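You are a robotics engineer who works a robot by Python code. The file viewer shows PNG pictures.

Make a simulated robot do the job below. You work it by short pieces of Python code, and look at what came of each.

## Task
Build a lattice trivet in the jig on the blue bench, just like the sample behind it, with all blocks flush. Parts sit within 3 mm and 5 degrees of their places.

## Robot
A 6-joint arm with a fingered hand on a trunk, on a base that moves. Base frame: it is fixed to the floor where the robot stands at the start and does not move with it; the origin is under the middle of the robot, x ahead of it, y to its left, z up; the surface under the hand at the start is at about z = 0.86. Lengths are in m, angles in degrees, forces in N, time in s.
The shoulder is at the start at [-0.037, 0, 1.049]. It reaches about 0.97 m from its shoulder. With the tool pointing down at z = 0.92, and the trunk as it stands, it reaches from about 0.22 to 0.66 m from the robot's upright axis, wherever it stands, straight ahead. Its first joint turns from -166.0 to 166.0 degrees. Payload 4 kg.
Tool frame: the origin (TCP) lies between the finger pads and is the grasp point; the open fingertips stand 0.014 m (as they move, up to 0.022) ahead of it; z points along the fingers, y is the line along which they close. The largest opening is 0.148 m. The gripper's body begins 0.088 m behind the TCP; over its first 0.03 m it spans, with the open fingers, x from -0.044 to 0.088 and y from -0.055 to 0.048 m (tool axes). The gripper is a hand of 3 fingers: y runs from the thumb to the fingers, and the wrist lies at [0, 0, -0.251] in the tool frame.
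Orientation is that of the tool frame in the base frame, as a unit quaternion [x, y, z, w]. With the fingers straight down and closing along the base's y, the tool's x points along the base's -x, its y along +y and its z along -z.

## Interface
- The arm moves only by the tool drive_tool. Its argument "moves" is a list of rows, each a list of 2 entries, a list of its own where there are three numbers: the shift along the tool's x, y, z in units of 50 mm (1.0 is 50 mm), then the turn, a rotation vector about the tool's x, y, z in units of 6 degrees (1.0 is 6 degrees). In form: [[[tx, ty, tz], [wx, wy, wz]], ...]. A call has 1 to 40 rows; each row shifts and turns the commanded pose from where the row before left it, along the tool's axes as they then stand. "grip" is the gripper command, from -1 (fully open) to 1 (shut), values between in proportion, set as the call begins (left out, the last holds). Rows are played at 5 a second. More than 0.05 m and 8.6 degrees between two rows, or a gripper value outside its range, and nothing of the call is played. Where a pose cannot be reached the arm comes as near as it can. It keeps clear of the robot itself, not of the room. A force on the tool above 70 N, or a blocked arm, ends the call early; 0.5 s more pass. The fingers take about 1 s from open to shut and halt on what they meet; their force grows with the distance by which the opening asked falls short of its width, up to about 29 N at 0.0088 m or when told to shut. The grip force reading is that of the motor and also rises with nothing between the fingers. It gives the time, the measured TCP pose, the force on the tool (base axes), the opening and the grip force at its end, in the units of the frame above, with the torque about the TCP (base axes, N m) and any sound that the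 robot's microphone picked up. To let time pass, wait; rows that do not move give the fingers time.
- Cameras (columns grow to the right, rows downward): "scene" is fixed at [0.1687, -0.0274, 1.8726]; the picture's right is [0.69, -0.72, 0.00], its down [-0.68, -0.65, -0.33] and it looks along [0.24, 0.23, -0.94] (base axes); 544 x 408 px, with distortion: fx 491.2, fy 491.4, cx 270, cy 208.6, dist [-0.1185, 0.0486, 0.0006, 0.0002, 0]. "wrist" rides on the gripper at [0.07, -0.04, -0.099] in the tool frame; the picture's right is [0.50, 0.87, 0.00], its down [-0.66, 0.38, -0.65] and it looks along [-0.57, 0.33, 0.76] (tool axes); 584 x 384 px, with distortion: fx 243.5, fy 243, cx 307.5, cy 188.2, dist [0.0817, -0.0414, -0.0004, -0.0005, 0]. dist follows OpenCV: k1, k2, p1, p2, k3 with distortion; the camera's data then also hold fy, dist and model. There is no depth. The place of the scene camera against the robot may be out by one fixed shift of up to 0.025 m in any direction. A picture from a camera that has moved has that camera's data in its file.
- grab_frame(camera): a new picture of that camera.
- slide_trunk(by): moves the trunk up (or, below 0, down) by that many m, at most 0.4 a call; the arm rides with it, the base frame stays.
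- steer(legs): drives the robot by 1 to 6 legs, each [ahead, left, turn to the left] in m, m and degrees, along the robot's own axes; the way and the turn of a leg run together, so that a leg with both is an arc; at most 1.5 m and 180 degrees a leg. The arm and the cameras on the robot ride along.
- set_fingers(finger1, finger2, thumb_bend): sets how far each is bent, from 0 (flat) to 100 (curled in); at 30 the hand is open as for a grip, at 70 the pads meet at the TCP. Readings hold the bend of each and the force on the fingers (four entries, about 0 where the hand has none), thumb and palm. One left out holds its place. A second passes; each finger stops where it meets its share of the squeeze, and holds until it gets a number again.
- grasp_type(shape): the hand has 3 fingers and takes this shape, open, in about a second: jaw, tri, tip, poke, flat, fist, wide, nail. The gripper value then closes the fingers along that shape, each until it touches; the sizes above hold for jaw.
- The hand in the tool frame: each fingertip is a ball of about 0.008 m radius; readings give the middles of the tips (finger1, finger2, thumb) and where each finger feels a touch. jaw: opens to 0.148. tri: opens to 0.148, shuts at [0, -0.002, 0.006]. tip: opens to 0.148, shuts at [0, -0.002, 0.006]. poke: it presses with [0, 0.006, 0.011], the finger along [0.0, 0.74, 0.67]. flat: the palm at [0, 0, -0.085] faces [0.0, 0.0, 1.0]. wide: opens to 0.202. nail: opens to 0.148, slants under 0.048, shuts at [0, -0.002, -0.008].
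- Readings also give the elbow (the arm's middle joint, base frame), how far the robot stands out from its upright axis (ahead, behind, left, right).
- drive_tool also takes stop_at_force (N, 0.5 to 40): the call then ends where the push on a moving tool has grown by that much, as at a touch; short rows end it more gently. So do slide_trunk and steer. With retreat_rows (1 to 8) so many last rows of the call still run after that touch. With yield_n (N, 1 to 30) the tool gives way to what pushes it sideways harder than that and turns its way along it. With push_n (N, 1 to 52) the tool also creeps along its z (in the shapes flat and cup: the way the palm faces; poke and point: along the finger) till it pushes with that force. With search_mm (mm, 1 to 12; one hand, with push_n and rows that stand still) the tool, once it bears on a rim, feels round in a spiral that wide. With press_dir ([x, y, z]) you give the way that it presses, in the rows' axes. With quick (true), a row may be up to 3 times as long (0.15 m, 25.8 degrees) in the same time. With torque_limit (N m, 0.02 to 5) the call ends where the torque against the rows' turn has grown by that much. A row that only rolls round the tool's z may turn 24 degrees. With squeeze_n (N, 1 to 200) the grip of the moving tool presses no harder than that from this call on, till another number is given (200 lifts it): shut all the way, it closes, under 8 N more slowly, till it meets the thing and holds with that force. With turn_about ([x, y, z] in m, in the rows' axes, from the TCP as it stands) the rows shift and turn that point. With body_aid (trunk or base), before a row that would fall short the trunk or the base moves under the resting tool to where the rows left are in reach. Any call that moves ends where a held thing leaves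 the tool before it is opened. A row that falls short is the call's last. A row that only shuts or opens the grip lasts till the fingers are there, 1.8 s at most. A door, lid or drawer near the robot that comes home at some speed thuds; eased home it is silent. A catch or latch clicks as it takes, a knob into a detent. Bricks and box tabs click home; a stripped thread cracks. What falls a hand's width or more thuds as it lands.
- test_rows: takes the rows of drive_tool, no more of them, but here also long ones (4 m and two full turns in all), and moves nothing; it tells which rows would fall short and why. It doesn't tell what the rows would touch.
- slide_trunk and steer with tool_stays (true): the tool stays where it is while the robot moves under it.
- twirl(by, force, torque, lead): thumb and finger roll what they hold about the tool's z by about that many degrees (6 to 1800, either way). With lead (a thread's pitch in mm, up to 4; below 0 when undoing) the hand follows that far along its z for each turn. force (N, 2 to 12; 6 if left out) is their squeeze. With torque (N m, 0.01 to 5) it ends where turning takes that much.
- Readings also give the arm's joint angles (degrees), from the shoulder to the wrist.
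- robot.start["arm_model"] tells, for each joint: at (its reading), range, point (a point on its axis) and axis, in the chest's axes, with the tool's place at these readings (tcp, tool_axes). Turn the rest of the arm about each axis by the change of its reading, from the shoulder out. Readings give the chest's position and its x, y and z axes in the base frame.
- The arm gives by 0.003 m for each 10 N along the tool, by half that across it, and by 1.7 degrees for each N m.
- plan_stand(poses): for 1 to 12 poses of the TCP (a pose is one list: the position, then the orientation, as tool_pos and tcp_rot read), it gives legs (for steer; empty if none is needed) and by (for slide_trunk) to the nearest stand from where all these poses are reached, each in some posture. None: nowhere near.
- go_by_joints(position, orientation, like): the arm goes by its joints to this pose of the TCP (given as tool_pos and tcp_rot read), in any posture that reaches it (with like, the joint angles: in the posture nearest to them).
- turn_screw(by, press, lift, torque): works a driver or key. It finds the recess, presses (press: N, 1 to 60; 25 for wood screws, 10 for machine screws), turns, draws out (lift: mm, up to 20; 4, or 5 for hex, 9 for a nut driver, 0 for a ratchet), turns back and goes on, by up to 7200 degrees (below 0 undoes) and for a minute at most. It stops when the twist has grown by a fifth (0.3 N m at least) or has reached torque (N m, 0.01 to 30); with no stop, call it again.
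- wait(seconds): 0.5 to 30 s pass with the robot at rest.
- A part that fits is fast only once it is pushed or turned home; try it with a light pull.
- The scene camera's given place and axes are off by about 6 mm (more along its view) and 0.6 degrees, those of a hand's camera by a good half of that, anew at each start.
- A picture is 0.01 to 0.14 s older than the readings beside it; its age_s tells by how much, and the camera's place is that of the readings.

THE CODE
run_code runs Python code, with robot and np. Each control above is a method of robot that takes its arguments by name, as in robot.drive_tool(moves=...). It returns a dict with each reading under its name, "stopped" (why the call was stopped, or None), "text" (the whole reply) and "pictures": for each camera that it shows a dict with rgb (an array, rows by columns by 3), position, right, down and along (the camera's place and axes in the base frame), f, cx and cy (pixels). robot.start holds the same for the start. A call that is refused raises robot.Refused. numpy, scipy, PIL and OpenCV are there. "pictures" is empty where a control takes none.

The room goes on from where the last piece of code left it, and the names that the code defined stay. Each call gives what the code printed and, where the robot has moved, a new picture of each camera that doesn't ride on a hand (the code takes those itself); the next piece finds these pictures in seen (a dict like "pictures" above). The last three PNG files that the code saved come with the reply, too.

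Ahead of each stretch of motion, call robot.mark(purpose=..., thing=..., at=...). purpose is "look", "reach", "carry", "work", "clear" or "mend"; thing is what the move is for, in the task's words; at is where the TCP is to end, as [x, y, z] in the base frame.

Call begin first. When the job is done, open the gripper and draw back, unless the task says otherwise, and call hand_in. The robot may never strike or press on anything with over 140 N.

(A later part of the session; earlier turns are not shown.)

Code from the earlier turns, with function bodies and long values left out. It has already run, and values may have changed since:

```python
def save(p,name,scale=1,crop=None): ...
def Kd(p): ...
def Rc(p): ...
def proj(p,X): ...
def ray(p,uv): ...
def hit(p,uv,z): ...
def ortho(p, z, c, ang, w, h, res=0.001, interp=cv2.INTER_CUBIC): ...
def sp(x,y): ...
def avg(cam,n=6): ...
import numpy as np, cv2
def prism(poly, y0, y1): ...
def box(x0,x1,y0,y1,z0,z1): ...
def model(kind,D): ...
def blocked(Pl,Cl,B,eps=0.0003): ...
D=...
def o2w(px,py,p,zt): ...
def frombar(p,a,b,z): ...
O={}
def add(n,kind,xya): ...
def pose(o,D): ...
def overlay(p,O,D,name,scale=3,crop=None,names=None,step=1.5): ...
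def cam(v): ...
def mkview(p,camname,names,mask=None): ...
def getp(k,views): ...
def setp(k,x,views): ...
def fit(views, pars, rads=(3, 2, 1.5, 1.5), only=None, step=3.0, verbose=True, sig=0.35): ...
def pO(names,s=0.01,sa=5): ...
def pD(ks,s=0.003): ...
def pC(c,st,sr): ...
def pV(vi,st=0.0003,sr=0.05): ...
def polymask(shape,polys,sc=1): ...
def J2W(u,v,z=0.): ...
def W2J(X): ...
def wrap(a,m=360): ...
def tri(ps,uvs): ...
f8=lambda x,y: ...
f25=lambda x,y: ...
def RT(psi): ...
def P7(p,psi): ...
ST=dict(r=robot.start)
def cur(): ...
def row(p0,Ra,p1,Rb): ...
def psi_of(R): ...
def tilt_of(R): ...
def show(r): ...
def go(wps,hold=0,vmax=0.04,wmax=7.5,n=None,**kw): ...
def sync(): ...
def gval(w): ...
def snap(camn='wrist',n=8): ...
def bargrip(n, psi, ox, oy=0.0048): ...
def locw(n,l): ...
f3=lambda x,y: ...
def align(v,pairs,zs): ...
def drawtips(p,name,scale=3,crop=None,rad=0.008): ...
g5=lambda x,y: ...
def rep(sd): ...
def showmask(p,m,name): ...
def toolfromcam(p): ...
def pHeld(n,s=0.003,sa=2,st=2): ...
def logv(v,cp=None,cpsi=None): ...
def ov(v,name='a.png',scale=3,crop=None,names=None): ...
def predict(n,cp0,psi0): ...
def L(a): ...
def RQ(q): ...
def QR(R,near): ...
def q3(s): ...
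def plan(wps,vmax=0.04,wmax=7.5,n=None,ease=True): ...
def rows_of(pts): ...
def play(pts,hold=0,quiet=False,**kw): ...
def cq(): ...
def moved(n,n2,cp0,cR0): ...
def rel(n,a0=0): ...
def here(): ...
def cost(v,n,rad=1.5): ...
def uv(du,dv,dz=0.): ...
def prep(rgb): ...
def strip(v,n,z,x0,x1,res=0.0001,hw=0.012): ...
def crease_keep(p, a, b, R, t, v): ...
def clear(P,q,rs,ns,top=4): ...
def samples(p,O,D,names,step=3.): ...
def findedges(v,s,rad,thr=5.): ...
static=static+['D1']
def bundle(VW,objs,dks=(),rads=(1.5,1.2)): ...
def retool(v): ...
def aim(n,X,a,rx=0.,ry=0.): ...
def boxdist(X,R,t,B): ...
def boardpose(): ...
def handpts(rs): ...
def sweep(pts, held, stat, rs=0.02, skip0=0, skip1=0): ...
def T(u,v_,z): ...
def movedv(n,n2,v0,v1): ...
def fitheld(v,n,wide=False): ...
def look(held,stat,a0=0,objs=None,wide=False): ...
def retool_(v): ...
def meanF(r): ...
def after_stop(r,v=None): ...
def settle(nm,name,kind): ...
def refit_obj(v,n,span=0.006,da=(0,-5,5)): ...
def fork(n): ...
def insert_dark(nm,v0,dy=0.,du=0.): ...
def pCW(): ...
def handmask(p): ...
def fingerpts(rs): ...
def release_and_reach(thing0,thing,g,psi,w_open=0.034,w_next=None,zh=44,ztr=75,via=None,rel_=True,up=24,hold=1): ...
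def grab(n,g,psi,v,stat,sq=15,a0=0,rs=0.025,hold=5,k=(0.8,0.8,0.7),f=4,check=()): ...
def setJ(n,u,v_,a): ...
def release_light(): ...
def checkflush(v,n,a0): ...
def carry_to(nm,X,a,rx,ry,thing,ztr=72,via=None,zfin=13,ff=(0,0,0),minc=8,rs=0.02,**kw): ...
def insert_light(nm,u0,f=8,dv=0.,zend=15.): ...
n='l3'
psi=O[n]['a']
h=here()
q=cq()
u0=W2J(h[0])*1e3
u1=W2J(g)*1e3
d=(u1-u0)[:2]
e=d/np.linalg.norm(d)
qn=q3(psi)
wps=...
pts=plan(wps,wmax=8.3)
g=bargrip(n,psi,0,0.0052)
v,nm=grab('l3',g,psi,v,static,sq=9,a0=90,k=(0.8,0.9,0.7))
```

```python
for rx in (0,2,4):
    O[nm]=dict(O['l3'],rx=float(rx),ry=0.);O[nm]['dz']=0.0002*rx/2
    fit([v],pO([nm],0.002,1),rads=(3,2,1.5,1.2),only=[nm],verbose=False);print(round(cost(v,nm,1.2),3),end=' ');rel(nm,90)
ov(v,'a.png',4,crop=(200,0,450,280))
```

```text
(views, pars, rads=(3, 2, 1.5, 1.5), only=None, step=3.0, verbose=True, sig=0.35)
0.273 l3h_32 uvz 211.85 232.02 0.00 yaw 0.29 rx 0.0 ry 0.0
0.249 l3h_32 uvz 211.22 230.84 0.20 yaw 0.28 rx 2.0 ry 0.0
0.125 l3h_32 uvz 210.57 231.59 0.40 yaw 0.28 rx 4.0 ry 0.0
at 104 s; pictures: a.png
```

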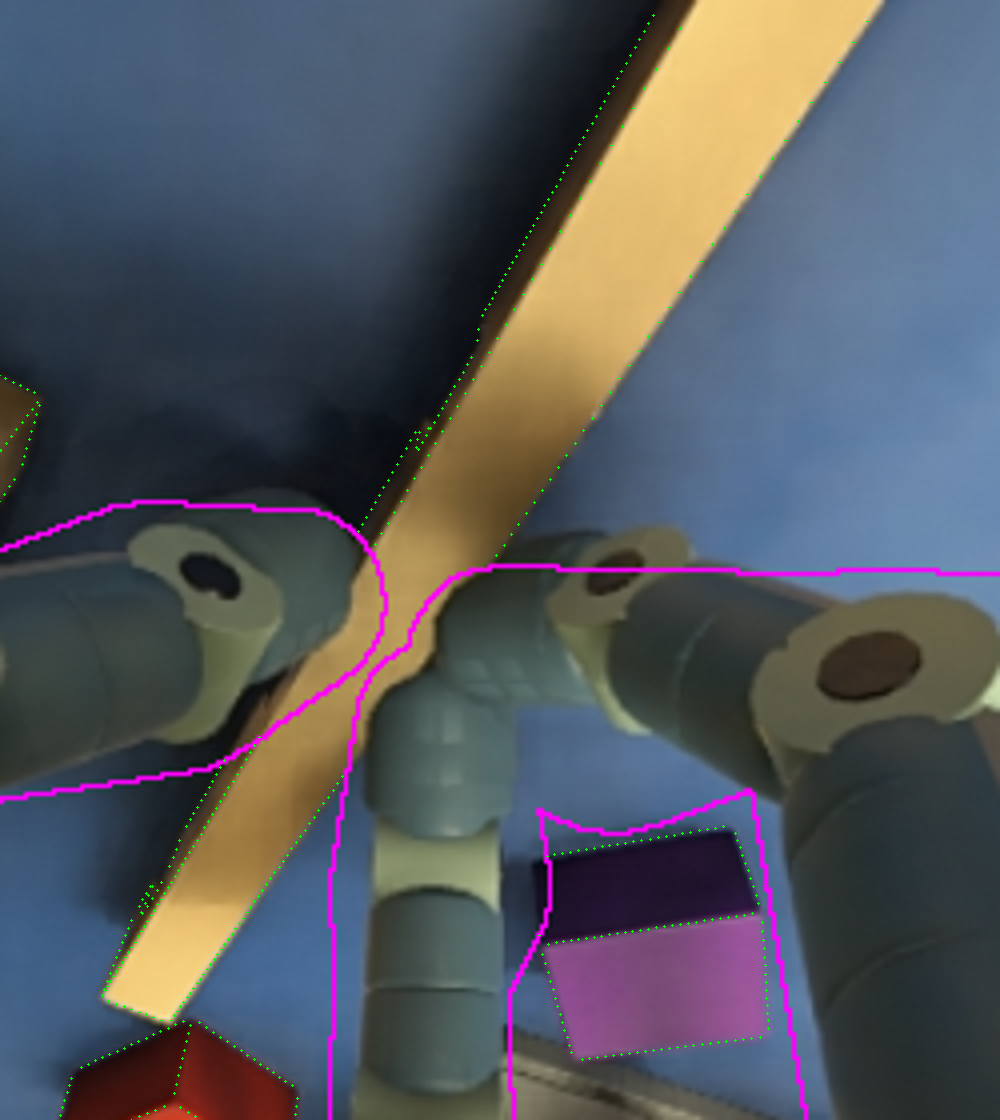

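```python
fit([v],pHeld(nm,0.001,1,0.7),rads=(1.5,1.2,1.2),only=[nm],verbose=False,step=2.5);print(round(cost(v,nm,1.2),3),end=' ');rel(nm,90)
o=O[nm];Ro,to=pose(o,D);print(' in hand',np.round(v['Rv'].inv().apply(to-v['tv'])*1e3,1))
print(v['err'])
if abs(o['rx']-4.3)<1.5:
    r=carry_to(nm,T(0.17,0,37),O['jig']['a']+90.03,0.8,0,'light bar',ztr=76,ff=(-1.0,-2.8,1.5))
    if r:
        v,nm=look(nm,static,a0=90)
        ov(v,'a.png',2)
```

```text
0.07 l3h_32 uvz 210.34 231.60 0.23 yaw 0.24 rx 4.6 ry -0.15
 in hand [ 0.1 -3.2 21.2]
[-0.00205511 -0.00240387  0.00216141]
12 [(16.0, 'D4', 10), (16.1, 'D1', 10), (16.1, 'D2', 10), (16.1, 'D3', 10)] [23.2  0.   0. ] [23.  -3.6 -1.3]
t 106.7 stop None p [0.3398 0.1342 0.9179] uvz [-7.1  1.2 56. ] psi 22.62 tilt [ 1.35 -3.24] F [-0.7, 0.3, 0.3] M [-0.02, 0.0, -0.02] w 0.0137 ff 9.0
   err mm [ 0.85  0.79 -1.13] deg [ 0.33 -0.03 -0.34] j [-23.4, 6.4, 0.0, 121.6, -11.2, 43.2, -81.3] tips [[6.7, 7.1, 3.6], [-5.1, 7.3, 3.9], [-0.1, -16.8, 6.3]] fF [6.6, 7.5, 0.0, 0.0, 9.5, 0.0]
n 1732 med|r| 0.233 inl 0.84
 vis-cmd uvz mm [-0.58  0.36  0.11] deg [ 0.27 -0.   -0.34]
 cost 0.072 l3h_33 uvz -2.75 -0.46 36.93 yaw -0.16 rx 1.47 ry -0.62
 in hand [ 0.9 -3.3 20.6]
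at 107 s; pictures: scene, a.png
```

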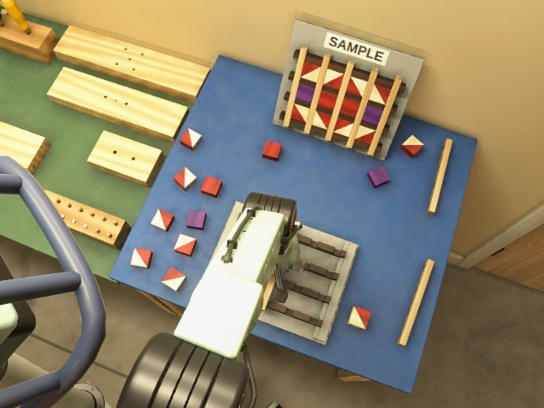

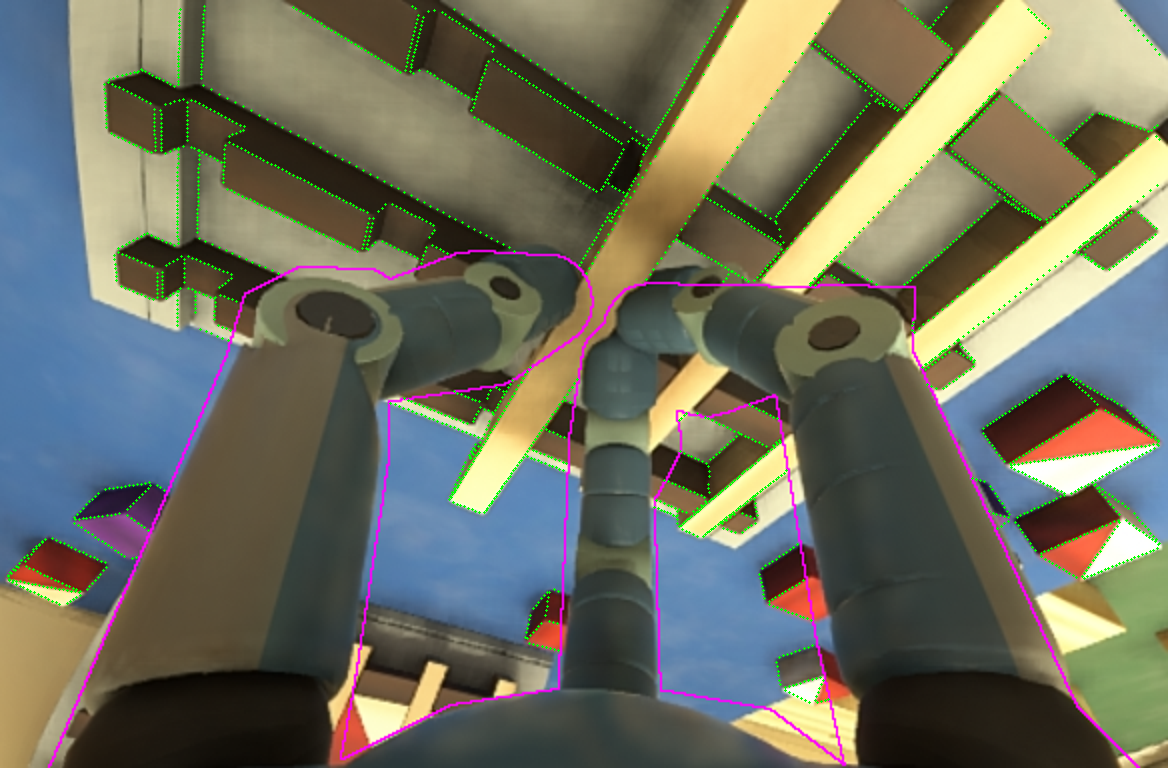

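```python
pts=[aim(nm,T(0.17+du,0,z),O['jig']['a']+90.03,rx=0.8,ry=0) for du,z in((-0.8,34),(0.2,29),(0.2,25))]
r=play(pts,hold=1,stop_at_force=6)
v,nm=look(nm,static,a0=90)
ov(v,'a.png',2)
```

```text
t 107.8 stop None p [0.3414 0.1297 0.9081] uvz [-2.4  0.9 46.2] psi 22.75 tilt [ 1.17 -4.08] F [0.6, 0.1, -0.1] M [0.01, -0.02, -0.02] w 0.0137 ff 9.3
   err mm [ 0.72 -1.32  1.06] deg [ 0.33 -0.17 -0.42] j [-23.0, 7.7, 0.0, 122.0, -12.4, 41.9, -80.7] tips [[6.7, 7.1, 3.6], [-5.1, 7.3, 3.9], [-0.1, -16.8, 6.3]] fF [6.7, 7.5, 0.0, 0.0, 9.7, 0.0]
n 1753 med|r| 0.215 inl 0.86
 vis-cmd uvz mm [ 1.26 -0.2   1.08] deg [ 0.43 -0.25 -0.53]
 cost 0.063 l3h_34 uvz 2.15 0.27 25.66 yaw -0.26 rx 0.79 ry -0.66
 in hand [ 0.1 -3.2 20.9]
at 108 s; pictures: scene, a.png
```

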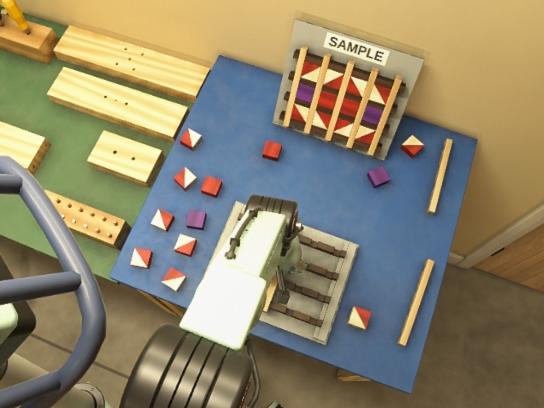

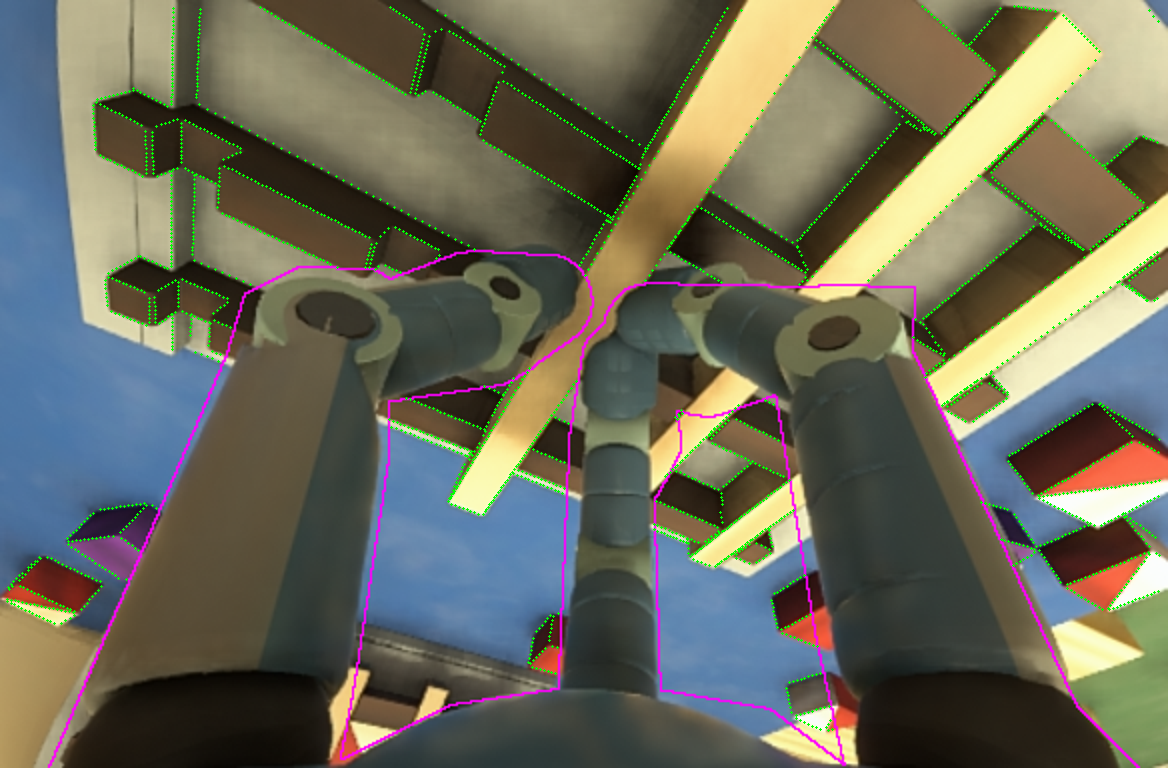

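```python
pts=[aim(nm,T(0.17+du,0.1,z),O['jig']['a']+90.0,rx=0.8,ry=-0.2) for du,z in((0.8,24.3),(0.8,22),(0.8,19.5),(0.8,17.2))]
r=play(pts,hold=1,stop_at_force=7)
v,nm=look(nm,static,a0=90)
ov(v,'a.png',2)
```

```text
t 109.1 stop None p [0.3412 0.1314 0.8995] uvz [-4.   1.4 37.6] psi 23.24 tilt [ 0.9  -4.37] F [-0.1, 0.5, 0.2] M [-0.01, 0.01, 0.02] w 0.0137 ff 9.3
   err mm [ 1.01 -0.69  0.92] deg [ 0.2  -0.29 -0.22] j [-23.3, 8.9, 0.0, 122.1, -12.9, 41.2, -80.3] tips [[6.7, 7.1, 3.6], [-5.1, 7.3, 3.9], [-0.1, -16.8, 6.3]] fF [7.2, 7.8, 0.1, 0.0, 9.8, 0.0]
n 1775 med|r| 0.23 inl 0.86
 vis-cmd uvz mm [ 0.62 -0.1   1.26] deg [ 0.22 -0.31 -0.26]
 cost 0.083 l3h_35 uvz 0.40 -0.14 17.49 yaw -0.06 rx 0.36 ry 0.4
 in hand [ 0.5 -3.2 20.8]
at 109 s; pictures: scene, a.png
```

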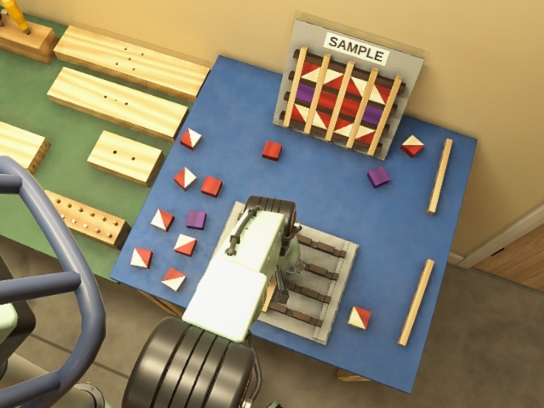

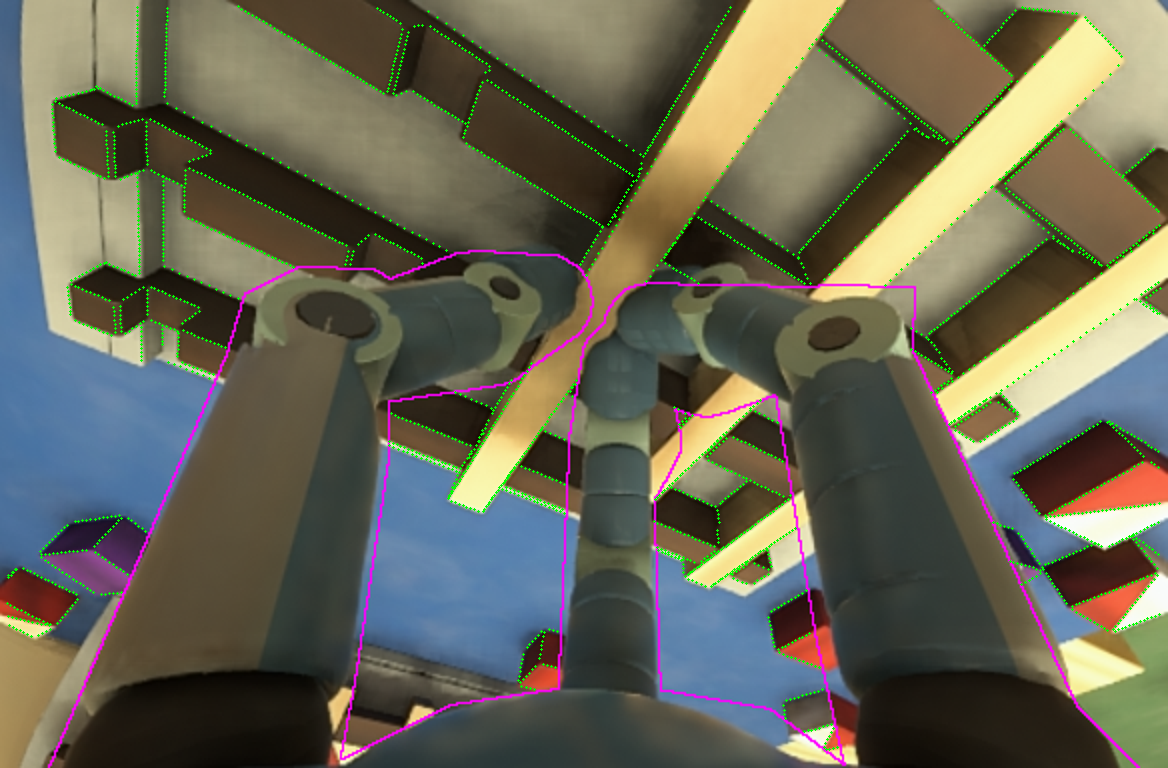

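```python
print(r['bend'])
h=here()
robot.mark(purpose='clear',thing='light bar',at=L(h[0]+[0,0,0.025]))
r=robot.set_fingers(finger1=68.5,finger2=68.5,thumb_bend=58); ST['r']=r
print('\n'.join(r['text'].split('\n')[:14]))
```

```text
[70.0, 70.0, 65.0]
clock: 110.4
tool_pos: [0.3412, 0.1314, 0.8999]
tcp_rot: [-0.201, 0.979, -0.039, 0.0]
wrist_force: [0.3, -0.2, -0.7]
mean force: [-0.51, -0.03, 0.37]
moment: [0.03, -0.02, 0.02]
gripper_width: 0.0276
finger_force: 0.6
shape: fingers
bend: [68.0, 69.0, 58.0]
finger forces: [0.0, 0.8, 0.0, 0.0, 0.0, 0.0]
fingertips: [[0.0101, 0.0085, 0.0023], [-0.0075, 0.0074, 0.0039], [-0.0008, -0.0325, 0.0056]]
touch: [-, [-0.0138, 0.008, 0.0072], -]
joint angles: [-23.3, 8.8, 0.0, 122.1, -12.9, 41.2, -80.4]
at 110 s; pictures: scene
```

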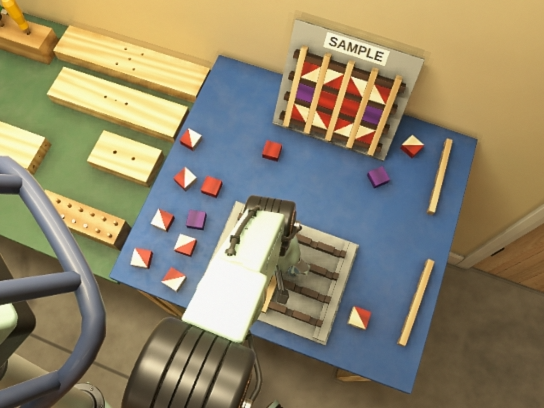

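```python
def rise_check(name,u0,du=(0.,0.)):
    h=here();q=cq()
    r=play([(h[0]+uv(-0.001,0,0.008),q),(h[0]+uv(du[0],du[1],0.024),q)],hold=0)
    O[name]=dict(kind='light',x=0,y=0,a=0,dz=D['tp']); setJ(name,u0+0.2,0,90); static.append(name)
    v,_=look(None,static)
    checkflush(v,name,90)
    return v
def reach_from_air(thing,g,psi,w,zh=44,ztr=75,via=None,go_=True,minc=5):
    h=here();q=cq();u0=W2J(h[0])*1e3;u1=W2J(g)*1e3;d=(u1-u0)[:2];n_=np.linalg.norm(d);e=d/n_;qn=q3(psi)
    wps=[(T(*(u0[:2]+e*min(30,n_*.25)),ztr-5),q+(qn-q)*0.15),(T(*(u1[:2]-e*min(30,n_*.25)),ztr-6),q+(qn-q)*0.9),(T(u1[0],u1[1],zh+10),qn),(T(u1[0],u1[1],zh),qn)]
    if via: wps[1:1]=[(T(a_,b_,c_),q+(qn-q)*f_) for a_,b_,c_,f_ in via]
    pts=plan(wps,wmax=8.3);sw_=sweep(pts,None,static,rs=w/2+0.008);print(len(pts),sw_)
    t_=robot.test_rows(moves=rows_of(pts+[(np.array(g),qn)])[0])['text']
    if sw_[0][0]<minc or 'every row' not in t_ or not go_: print('NOT MOVED',t_);return None
    robot.mark(purpose='reach',thing=thing,at=L(g))
    return play(pts,hold=1,grip=gval(w))
v=rise_check('L3',0,du=(0.002,0))
ov(v,'a.png',2)
if abs(O['tmp']['dz']-0.0117)<0.0008:
    n='l5';psi=O[n]['a']
    g=bargrip(n,psi,0,0.0052);g[2]=D['zt']+0.0205
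    r=reach_from_air('light bar',g,psi,0.034)
    if r:
        v,_=look(None,static,objs=['l5']);ov(v,'b.png',2)
```

```text
t 111.3 stop None p [0.341  0.1299 0.9237] uvz [-2.7  0.6 61.8] psi 23.23 tilt [ 1.01 -4.35] F [0.6, 0.1, 0.0] M [-0.03, -0.01, 0.01] w 0.0236 ff 0.2
   err mm [ 0.04 -0.35  1.12] deg [ 0.23 -0.4  -0.22] j [-23.2, 6.1, 0.0, 120.9, -11.9, 44.9, -81.7] tips [[8.7, 6.7, 3.8], [-8.5, 6.6, 5.3], [-0.8, -32.5, 5.6]] fF [0.0, 0.0, 0.0, 0.0, 0.1, 0.0]
n 1820 med|r| 0.296 inl 0.76
 vis-cmd uvz mm [ 0.96 -0.87  1.83] deg [ 0.33 -0.42 -0.26]
cost 0.057 L3 tmp uvz 0.30 0.35 11.37 yaw -0.07 rx -0.13 ry -0.23
10 [(13.5, 'l5', 9), (13.7, 'D2', 0), (14.6, 'D3', 0), (15.6, 'L3', 0)]
t 113.7 stop None p [ 0.4831 -0.118   0.9073] uvz [280.9  35.3  45.4] psi 19.45 tilt [0.07 0.25] F [0.5, -0.4, -0.2] M [0.01, -0.01, -0.01] w 0.0338 ff 0.1
   err mm [-1.33 -0.21  1.43] deg [ 0.25 -0.07 -0.08] j [13.8, 23.3, 0.0, 94.7, 3.5, 52.0, -125.2] tips [[22.6, 11.6, 5.8], [-21.3, 13.9, 6.0], [-0.2, -24.9, 5.9]] fF [0.0, 0.0, 0.0, 0.0, 0.0, 0.1]
n 921 med|r| 0.172 inl 0.92
 vis-cmd uvz mm [ 0.3  -4.1   0.56] deg [ 0.36 -0.16 -0.06]
l5 uvz 286.43 36.40 0.00 yaw 86.74 rx 0 ry 0
at 114 s; pictures: scene, a.png, b.png
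```

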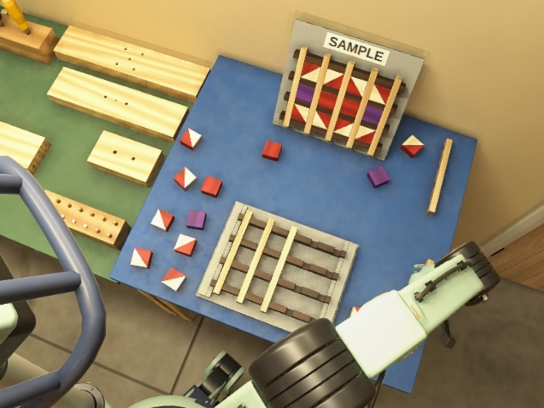

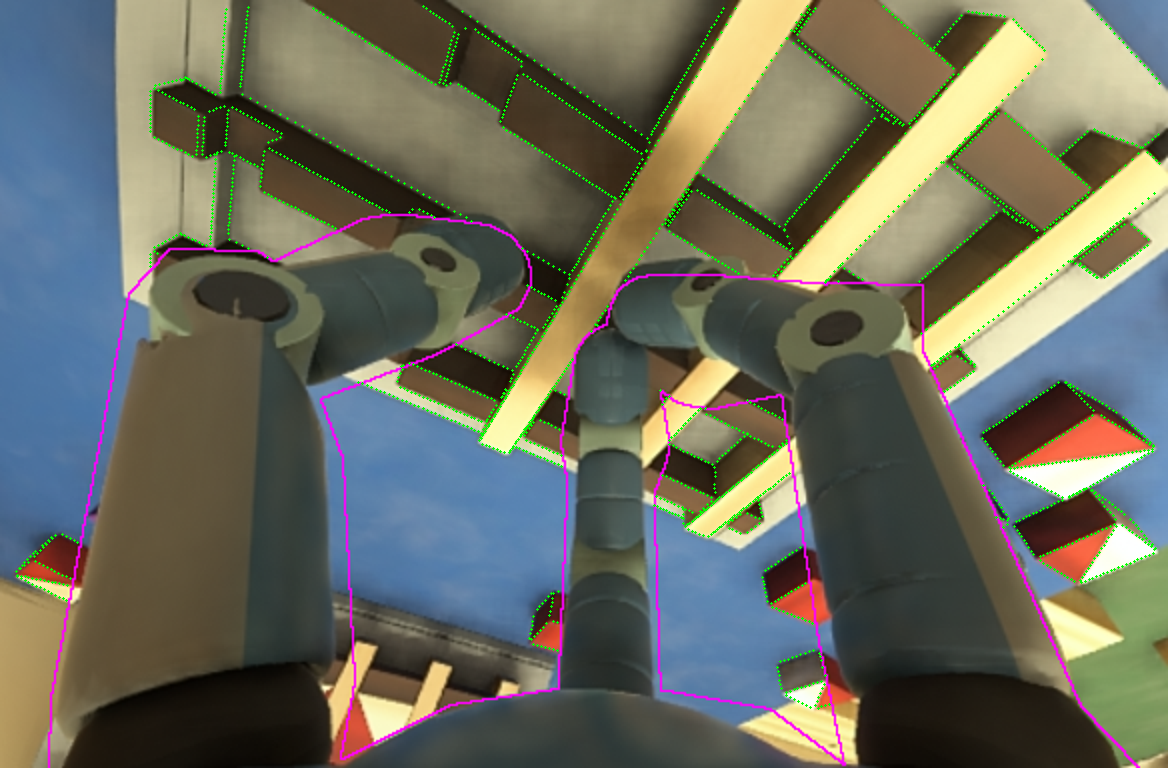

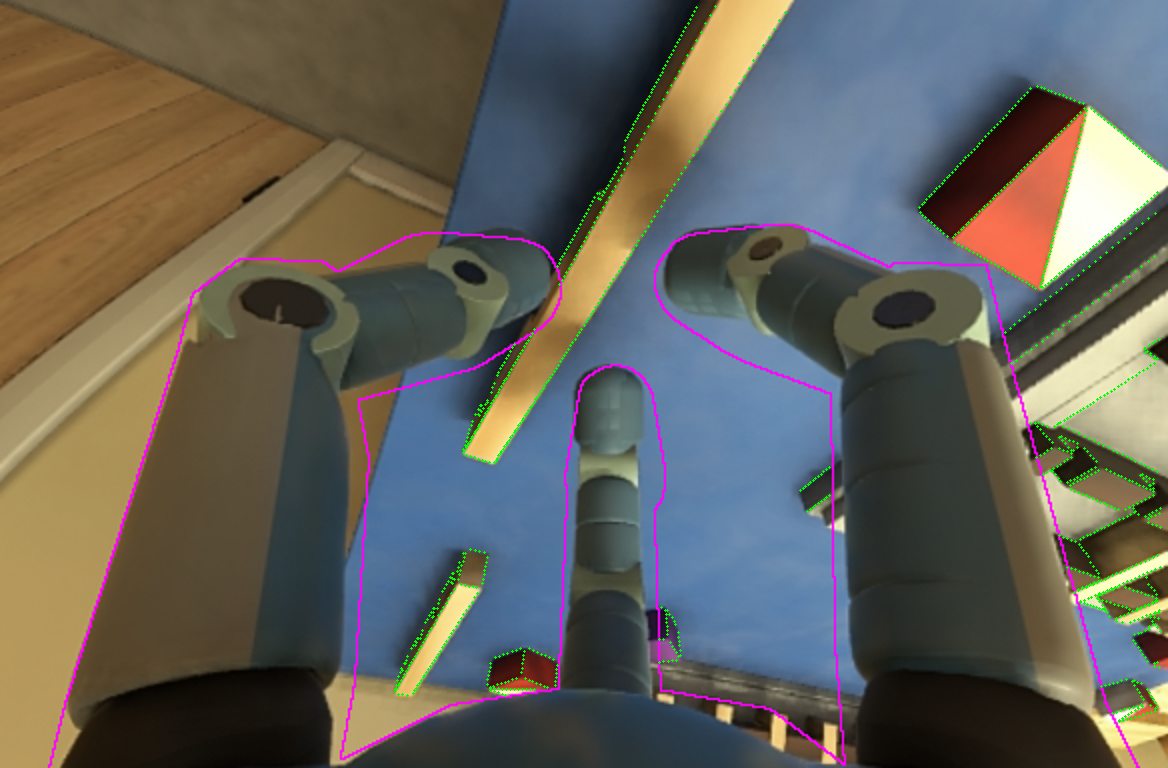

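```python
def fitbar_table(v,nm,n,a0=90):
    res=[]
    for rx in (0,2,3.5,5,6.5):
        O[nm]=dict(O[n],rx=float(rx),ry=0.);O[nm]['dz']=0.0001*rx
        fit([v],pO([nm],0.002,1),rads=(3,2,1.5,1.2),only=[nm],verbose=False);res.append((cost(v,nm,1.2),dict(O[nm])))
    print([round(c,3) for c,_ in res]);res.sort(key=lambda x:x[0]);O[nm]=res[0][1]
    fit([v],pHeld(nm,0.001,1,0.7),rads=(1.5,1.2,1.2),only=[nm],verbose=False,step=2.5);print(round(cost(v,nm,1.2),3),end=' ');rel(nm,a0)
    o=O[nm];Ro,to=pose(o,D);print(' in hand',np.round(v['Rv'].inv().apply(to-v['tv'])*1e3,1))
g=bargrip(n,psi,0,0.0052);g[2]=D['zt']+0.0205
v,nm=grab('l5',g,psi,v,static,sq=9,a0=90,k=(0.8,0.85,0.7))
if nm: fitbar_table(v,nm,'l5')
ov(v,'a.png',2)
```

```text
clear [(3.3, 'l5', 1), (53.4, 'h8', 0), (112.3, 'jig', 0)]
t 115.2 stop None p [ 0.4862 -0.1174  0.8831] uvz [281.6  38.4  21.2] psi 19.45 tilt [0.07 0.25] F [0.8, 1.4, -0.2] M [0.01, 0.0, 0.03] w 0.0338 ff 0.0
   err mm [-1.2  -1.23  1.12] deg [ 0.25 -0.07 -0.08] j [13.3, 25.8, 0.0, 95.1, 3.5, 49.1, -124.9] tips [[22.6, 11.6, 5.8], [-21.3, 13.9, 6.0], [-0.2, -24.9, 5.9]] fF [0.0, 0.0, 0.0, 0.0, 0.0, 0.0]
t 117.0 stop None p [ 0.4861 -0.1174  0.883 ] uvz [281.5  38.3  21.1] psi 19.45 tilt [0.19 0.26] F [0.2, 0.5, -0.8] M [0.01, 0.01, 0.0] w 0.0157 ff 9.5
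   err mm [-1.3  -1.23  1.02] deg [ 0.26 -0.19 -0.08] j [13.4, 25.8, 0.0, 95.1, 3.5, 49.1, -124.9] tips [[7.3, 7.8, 2.4], [-7.4, 8.1, 3.4], [0.6, -16.1, 5.9]] fF [5.4, 5.0, 0.0, 0.0, 9.3, 0.0]
['mean force: [0.09, -0.11, 0.25]', 'touch: [[0.0057, 0.0027, 0.0048], [-0.006, 0.0038, 0.0039], [0.0005, -0.0116, 0.0057]]']
n 553 med|r| 0.232 inl 0.84
 vis-cmd uvz mm [ 0.45 -3.33 -0.25] deg [ 0.31 -0.25 -0.11]
 cost 0.061 l5h_36 uvz 283.91 37.24 -0.10 yaw -3.8 rx 4.84 ry -0.39
 in hand [-0.6 -2.6 19.9]
[np.float64(0.273), np.float64(0.404), np.float64(0.311), np.float64(0.39), np.float64(0.482)]
0.235 l5h_36 uvz 285.48 36.74 0.89 yaw -3.63 rx 1.03 ry 0.15
 in hand [-0.2 -4.2 19. ]
at 117 s; pictures: scene, a.png
```

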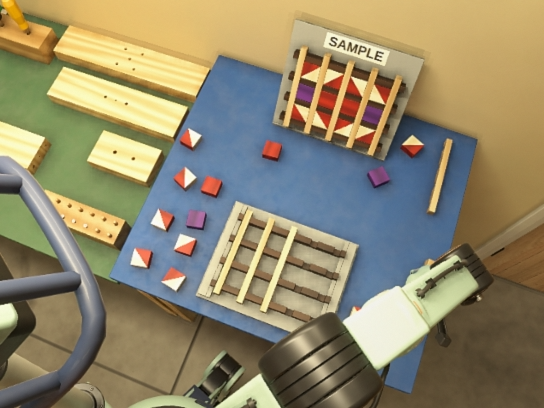

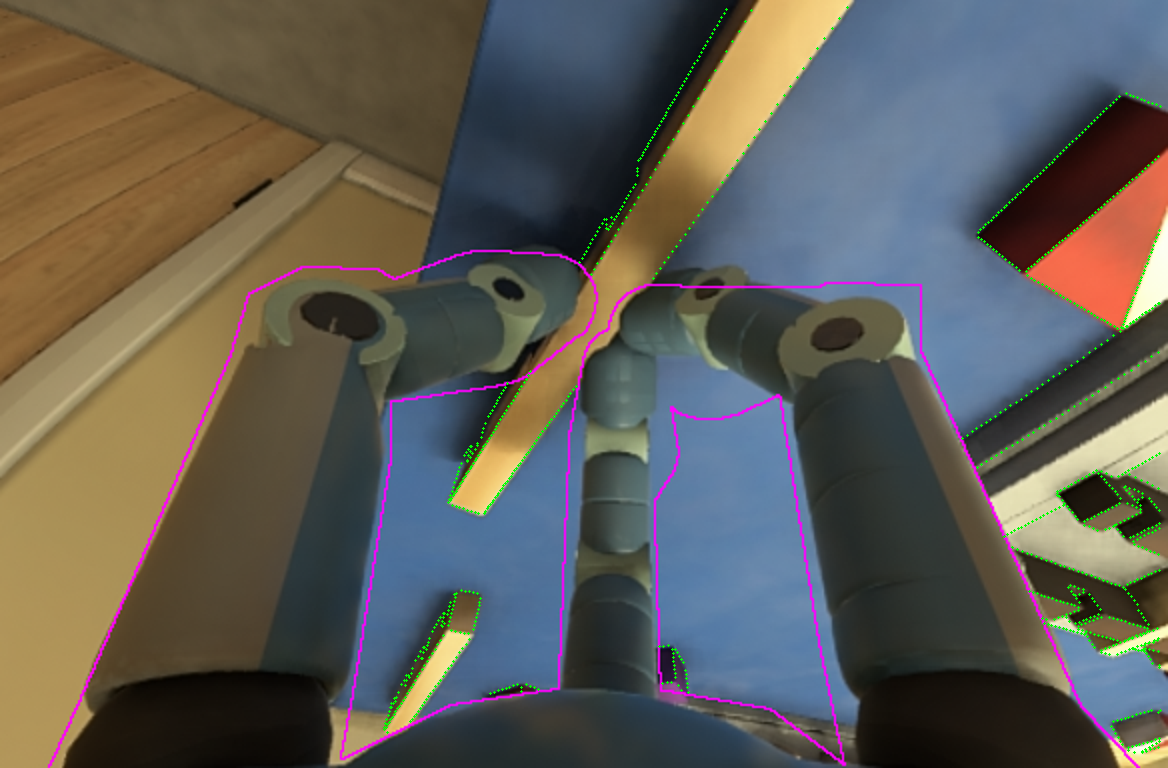

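```python
X=T(283.91,37.24,0);O[nm].update(x=X[0],y=X[1],dz=-0.0001,a=O['jig']['a']+90-3.8,rx=4.84,ry=-0.39)
fit([v],pHeld(nm,0.001,1,0.7),rads=(1.5,1.2),only=[nm],verbose=False,step=2.5);print(round(cost(v,nm,1.2),3),end=' ');rel(nm,90)
r=carry_to(nm,T(50.17,0,36),O['jig']['a']+90.03,0.8,0,'light bar',ztr=76,ff=(0.45,-3.0,-0.7))
if r:
    v,nm=look(nm,static,a0=90)
    ov(v,'a.png',2)
```

```text
0.061 l5h_36 uvz 283.91 37.24 -0.10 yaw -3.79 rx 4.84 ry -0.39
10 [(12.9, 'D2', 8), (12.9, 'D3', 8), (12.9, 'D4', 8), (13.0, 'D1', 8)] [19.5  0.   0. ] [23.3 -3.9 -1.2]
t 119.4 stop None p [0.3588 0.0861 0.9169] uvz [44.6  0.  55. ] psi 22.85 tilt [ 1.29 -3.48] F [0.5, 0.4, -0.9] M [0.0, 0.03, 0.01] w 0.0162 ff 9.0
   err mm [-0.26  1.47 -0.19] deg [ 0.4  -0.11 -0.49] j [-15.6, 6.2, 0.0, 121.3, -9.5, 42.6, -90.5] tips [[7.3, 7.8, 2.4], [-7.5, 8.7, 2.4], [0.6, -16.1, 5.9]] fF [5.9, 5.3, 0.0, 0.1, 9.2, 0.0]
n 1502 med|r| 0.308 inl 0.76
 vis-cmd uvz mm [-1.38 -1.41  1.53] deg [ 0.38 -0.17 -0.5 ]
 cost 0.064 l5h_37 uvz 48.57 -0.80 37.25 yaw 0.05 rx 0.94 ry -0.42
 in hand [-0.9 -2.6 19.7]
at 119 s; pictures: scene, a.png
```

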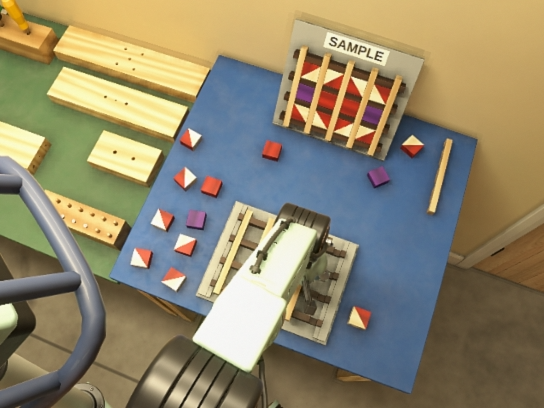

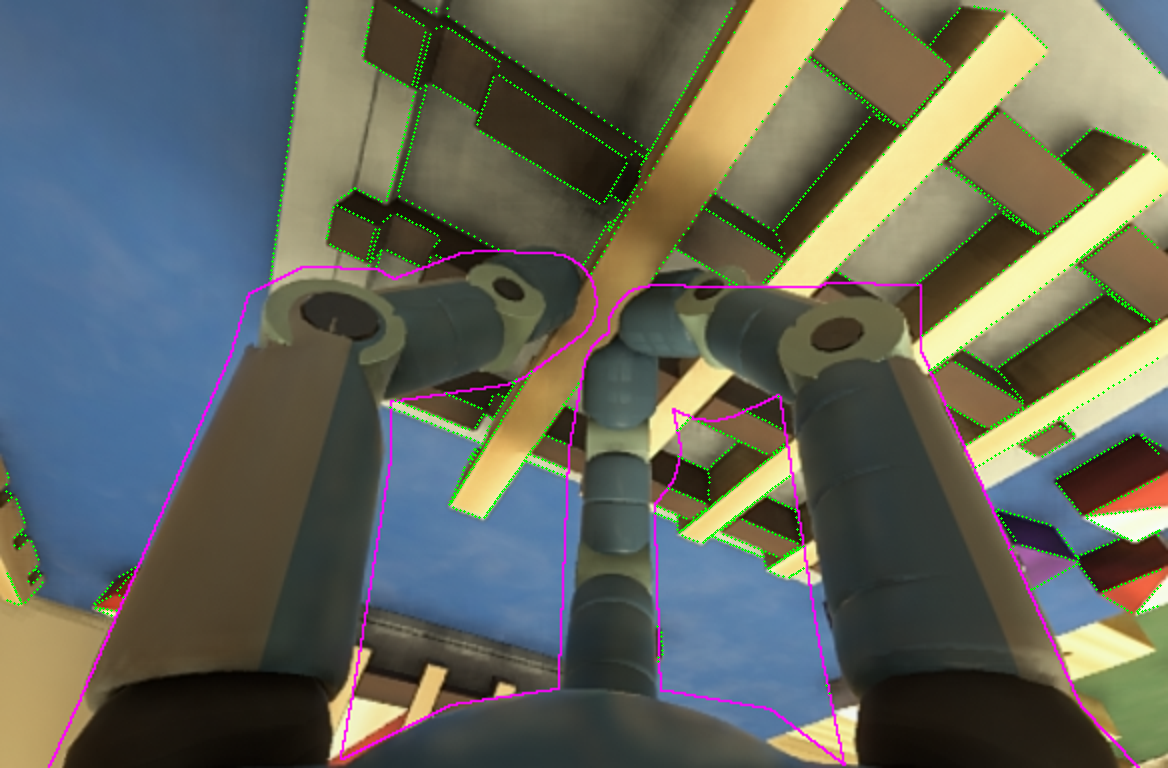

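```python
pts=[aim(nm,T(50.17+du,-0.2,z),O['jig']['a']+90.03,rx=0.8,ry=-0.2) for du,z in((-0.9,34),(-0.7,29),(-0.7,25))]
r=play(pts,hold=1,stop_at_force=6)
v,nm=look(nm,static,a0=90)
```

```text
t 120.4 stop None p [0.3602 0.0844 0.9051] uvz [46.7  0.7 43.2] psi 23.0 tilt [ 1.32 -4.17] F [-0.6, 0.4, -0.6] M [-0.01, 0.0, 0.01] w 0.0162 ff 9.0
   err mm [0.19 0.3  0.27] deg [-0.09 -0.29 -0.34] j [-15.7, 8.0, 0.0, 121.5, -10.9, 41.0, -89.2] tips [[7.3, 7.8, 2.4], [-7.5, 8.7, 2.4], [0.6, -16.1, 5.9]] fF [6.0, 5.4, 0.0, 0.0, 9.2, 0.0]
n 1458 med|r| 0.259 inl 0.82
 vis-cmd uvz mm [-1.02 -0.48  0.35] deg [-0.09 -0.23 -0.48]
 cost 0.057 l5h_38 uvz 49.86 0.84 23.77 yaw 0.04 rx 0.64 ry -0.24
 in hand [-1.1 -2.5 19.8]
at 120 s; pictures: scene
```

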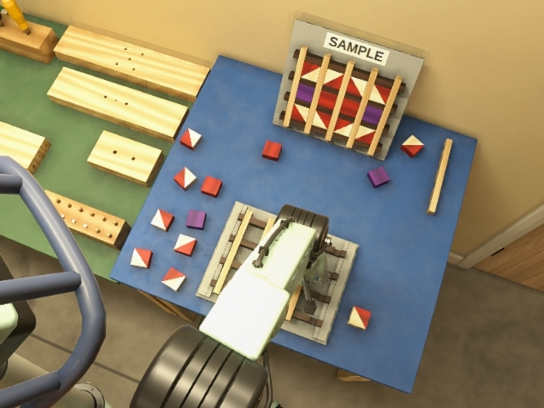

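```python
pts=[aim(nm,T(50.1,0.35,z),O['jig']['a']+90.03,rx=0.7,ry=-0.2) for z in(21.8,19.5,17.4)]
r=play(pts,hold=1,stop_at_force=7)
v,nm=look(nm,static,a0=90);print(r['bend'])
ov(v,'a.png',2)
```

```text
t 121.5 stop None p [0.3587 0.0845 0.8986] uvz [46.  -0.7 36.7] psi 23.0 tilt [ 1.32 -4.17] F [0.0, 0.7, -0.3] M [-0.01, 0.0, 0.01] w 0.0162 ff 9.2
   err mm [-0.97  0.83  0.14] deg [-0.12 -0.35 -0.33] j [-15.6, 8.6, 0.0, 122.0, -11.1, 39.8, -89.0] tips [[7.3, 7.8, 2.4], [-7.5, 8.7, 2.4], [0.6, -16.1, 5.9]] fF [6.2, 5.8, 0.0, 0.1, 9.1, 0.0]
n 1521 med|r| 0.302 inl 0.79
 vis-cmd uvz mm [-0.92 -1.17  0.09] deg [-0.09 -0.29 -0.45]
 cost 0.1 l5h_39 uvz 50.10 0.23 17.13 yaw -0.13 rx 0.68 ry -1.48
 in hand [-1.7 -2.4 19.8]
[70.0, 70.0, 66.0]
at 121 s; pictures: scene, a.png
```

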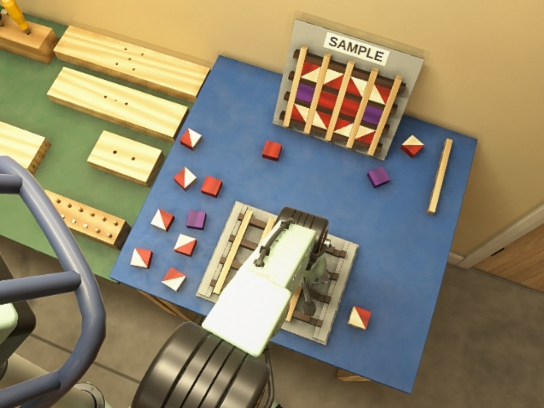

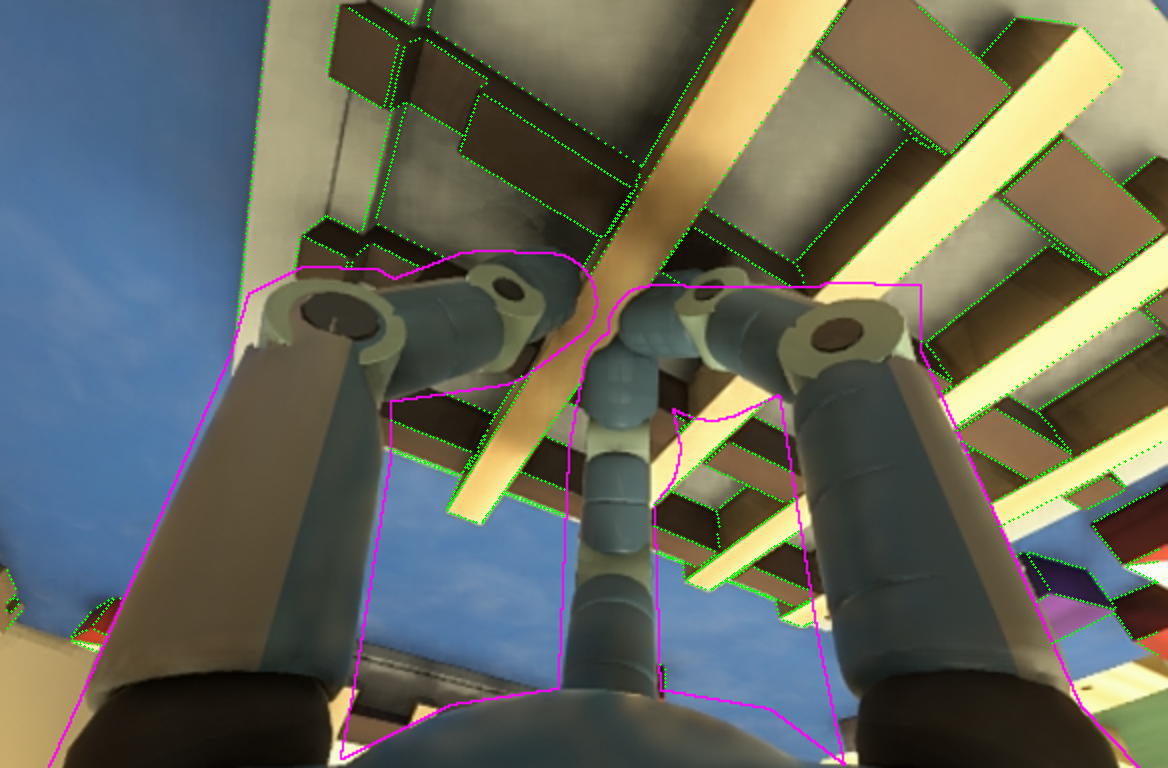

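```python
h=here()
robot.mark(purpose='clear',thing='light bar',at=L(h[0]+[0,0,0.025]))
r=robot.set_fingers(finger1=68.5,finger2=68.5,thumb_bend=58); ST['r']=r
print('\n'.join(r['text'].split('\n')[1:13]))
if np.linalg.norm(meanF(r))<2.5:
    v=rise_check('L4',50,du=(0.001,0.002))
    ov(v,'a.png',2)
```

```text
tool_pos: [0.3585, 0.0844, 0.8989]
tcp_rot: [-0.199, 0.979, -0.038, 0.004]
wrist_force: [0.7, 0.0, 1.0]
mean force: [0.14, -0.02, 0.11]
moment: [-0.03, 0.0, 0.0]
gripper_width: 0.0286
finger_force: 0.1
shape: fingers
bend: [68.0, 69.0, 57.0]
finger forces: [0.3, 0.3, 0.0, 0.1, 0.0, 0.1]
fingertips: [[0.0093, 0.0102, 0.0012], [-0.0103, 0.0101, 0.0017], [0.0001, -0.0326, 0.0054]]
joint angles: [-15.6, 8.6, 0.0, 122.0, -11.1, 39.9, -89.0]
Traceback (most recent call last):
  File "code89", line 5, in <module>
    if np.linalg.norm(meanF(r))<2.5:
       ~~~~~~~~~~~~~~^^^^^^^^^^
ValueError: could not convert string to float: np.str_('mean force: [0.14, -0.02, 0.11]')
at 123 s; pictures: scene
```

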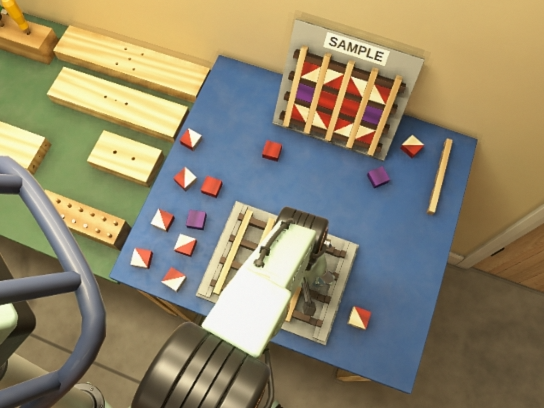

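```python
v=rise_check('L4',50,du=(0.001,0.002))
ov(v,'a.png',2)
n='l4';psi=O[n]['a']
g=bargrip(n,psi,0,0.0052);g[2]=D['zt']+0.0205
print(W2J(g)*1e3,g)
print(robot.test_rows(moves=rows_of([(g+[0,0,0.04],q3(psi)),(g,q3(psi))])[0])['text'])
def P7(p,q): return list(map(float,p))+list(map(float,RQ(q3(q)).as_quat()))
o=O['h7'];gh=np.array([o['x'],o['y'],D['zt']+0.022])
print(gh)
print(robot.test_rows(moves=rows_of([(gh+[0,0,0.04],q3(0.)),(gh,q3(0.))])[0])['text'])
for poses in ([P7(g,psi),P7(g+[0,0,.05],psi),P7(T(95,0,37),23.)],[P7(g,psi),P7(gh,0.),P7(gh+[0,0,.05],0.),P7(T(95,0,37),23.),P7(T(75,50,37),23.)],[P7(g,psi),P7(gh,0.),P7(gh+[0,0,.05],0.),P7(T(95,0,37),23.),P7(T(-25,-50,37),23.),P7(T(-195,-97,22),23.)]):
    print(robot.plan_stand(poses=poses)['text'])
```

```text
t 123.5 stop None p [0.3612 0.0851 0.9223] uvz [46.4  1.9 60.4] psi 22.99 tilt [ 1.29 -4.06] F [0.4, 0.5, -0.2] M [-0.02, 0.03, 0.0] w 0.0241 ff 0.1
   err mm [-0.7   1.57 -0.16] deg [-0.01 -0.32 -0.33] j [-15.8, 6.1, 0.0, 120.6, -10.3, 43.7, -89.9] tips [[7.9, 6.5, 3.7], [-7.8, 6.2, 3.3], [0.1, -32.6, 5.4]] fF [0.0, 0.0, 0.0, 0.0, 0.2, 0.0]
n 1771 med|r| 0.27 inl 0.8
 vis-cmd uvz mm [-1.51 -2.24  0.29] deg [-0.03 -0.31 -0.49]
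cost 0.062 L4 tmp uvz 50.13 0.11 11.56 yaw -0.02 rx -0.21 ry -0.08
[258.67919974 328.04029145  20.5       ] [0.74419906 0.01614231 0.88237112]
would fall short: row 1, 2 (row 1: the arm is stretched; short by 0.067 m and 1.0 degrees; no clear posture reaches the last pose from here; it does with the base 0.2 m ahead and 0.0 to the left; it does with the tool turned by [12.0, -28.0, 0.0] degrees about the base axes; with body_aid the robot looks for a place from which the rows are in reach)
fingertips at the last pose, as now bent (base frame): [[0.734, 0.017, 0.88], [0.749, 0.023, 0.881], [0.756, -0.015, 0.878]]
[0.76014433 0.1018707  0.88387112]
would fall short: row 1, 2 (row 1: the arm is stretched; short by 0.089 m and 5.0 degrees; no clear posture reaches the last pose from here; it does with the base 0.2 m ahead and 0.0 to the left; with body_aid the robot looks for a place from which the rows are in reach)
fingertips at the last pose, as now bent (base frame): [[0.752, 0.106, 0.882], [0.768, 0.106, 0.883], [0.76, 0.068, 0.879]]
legs: [[0.6, -0.45, 0.0]]
by: 0.1
legs: [[0.6, -0.45, 0.0]]
by: 0.1
legs: None
by: None
at 123 s; pictures: scene, a.png
```

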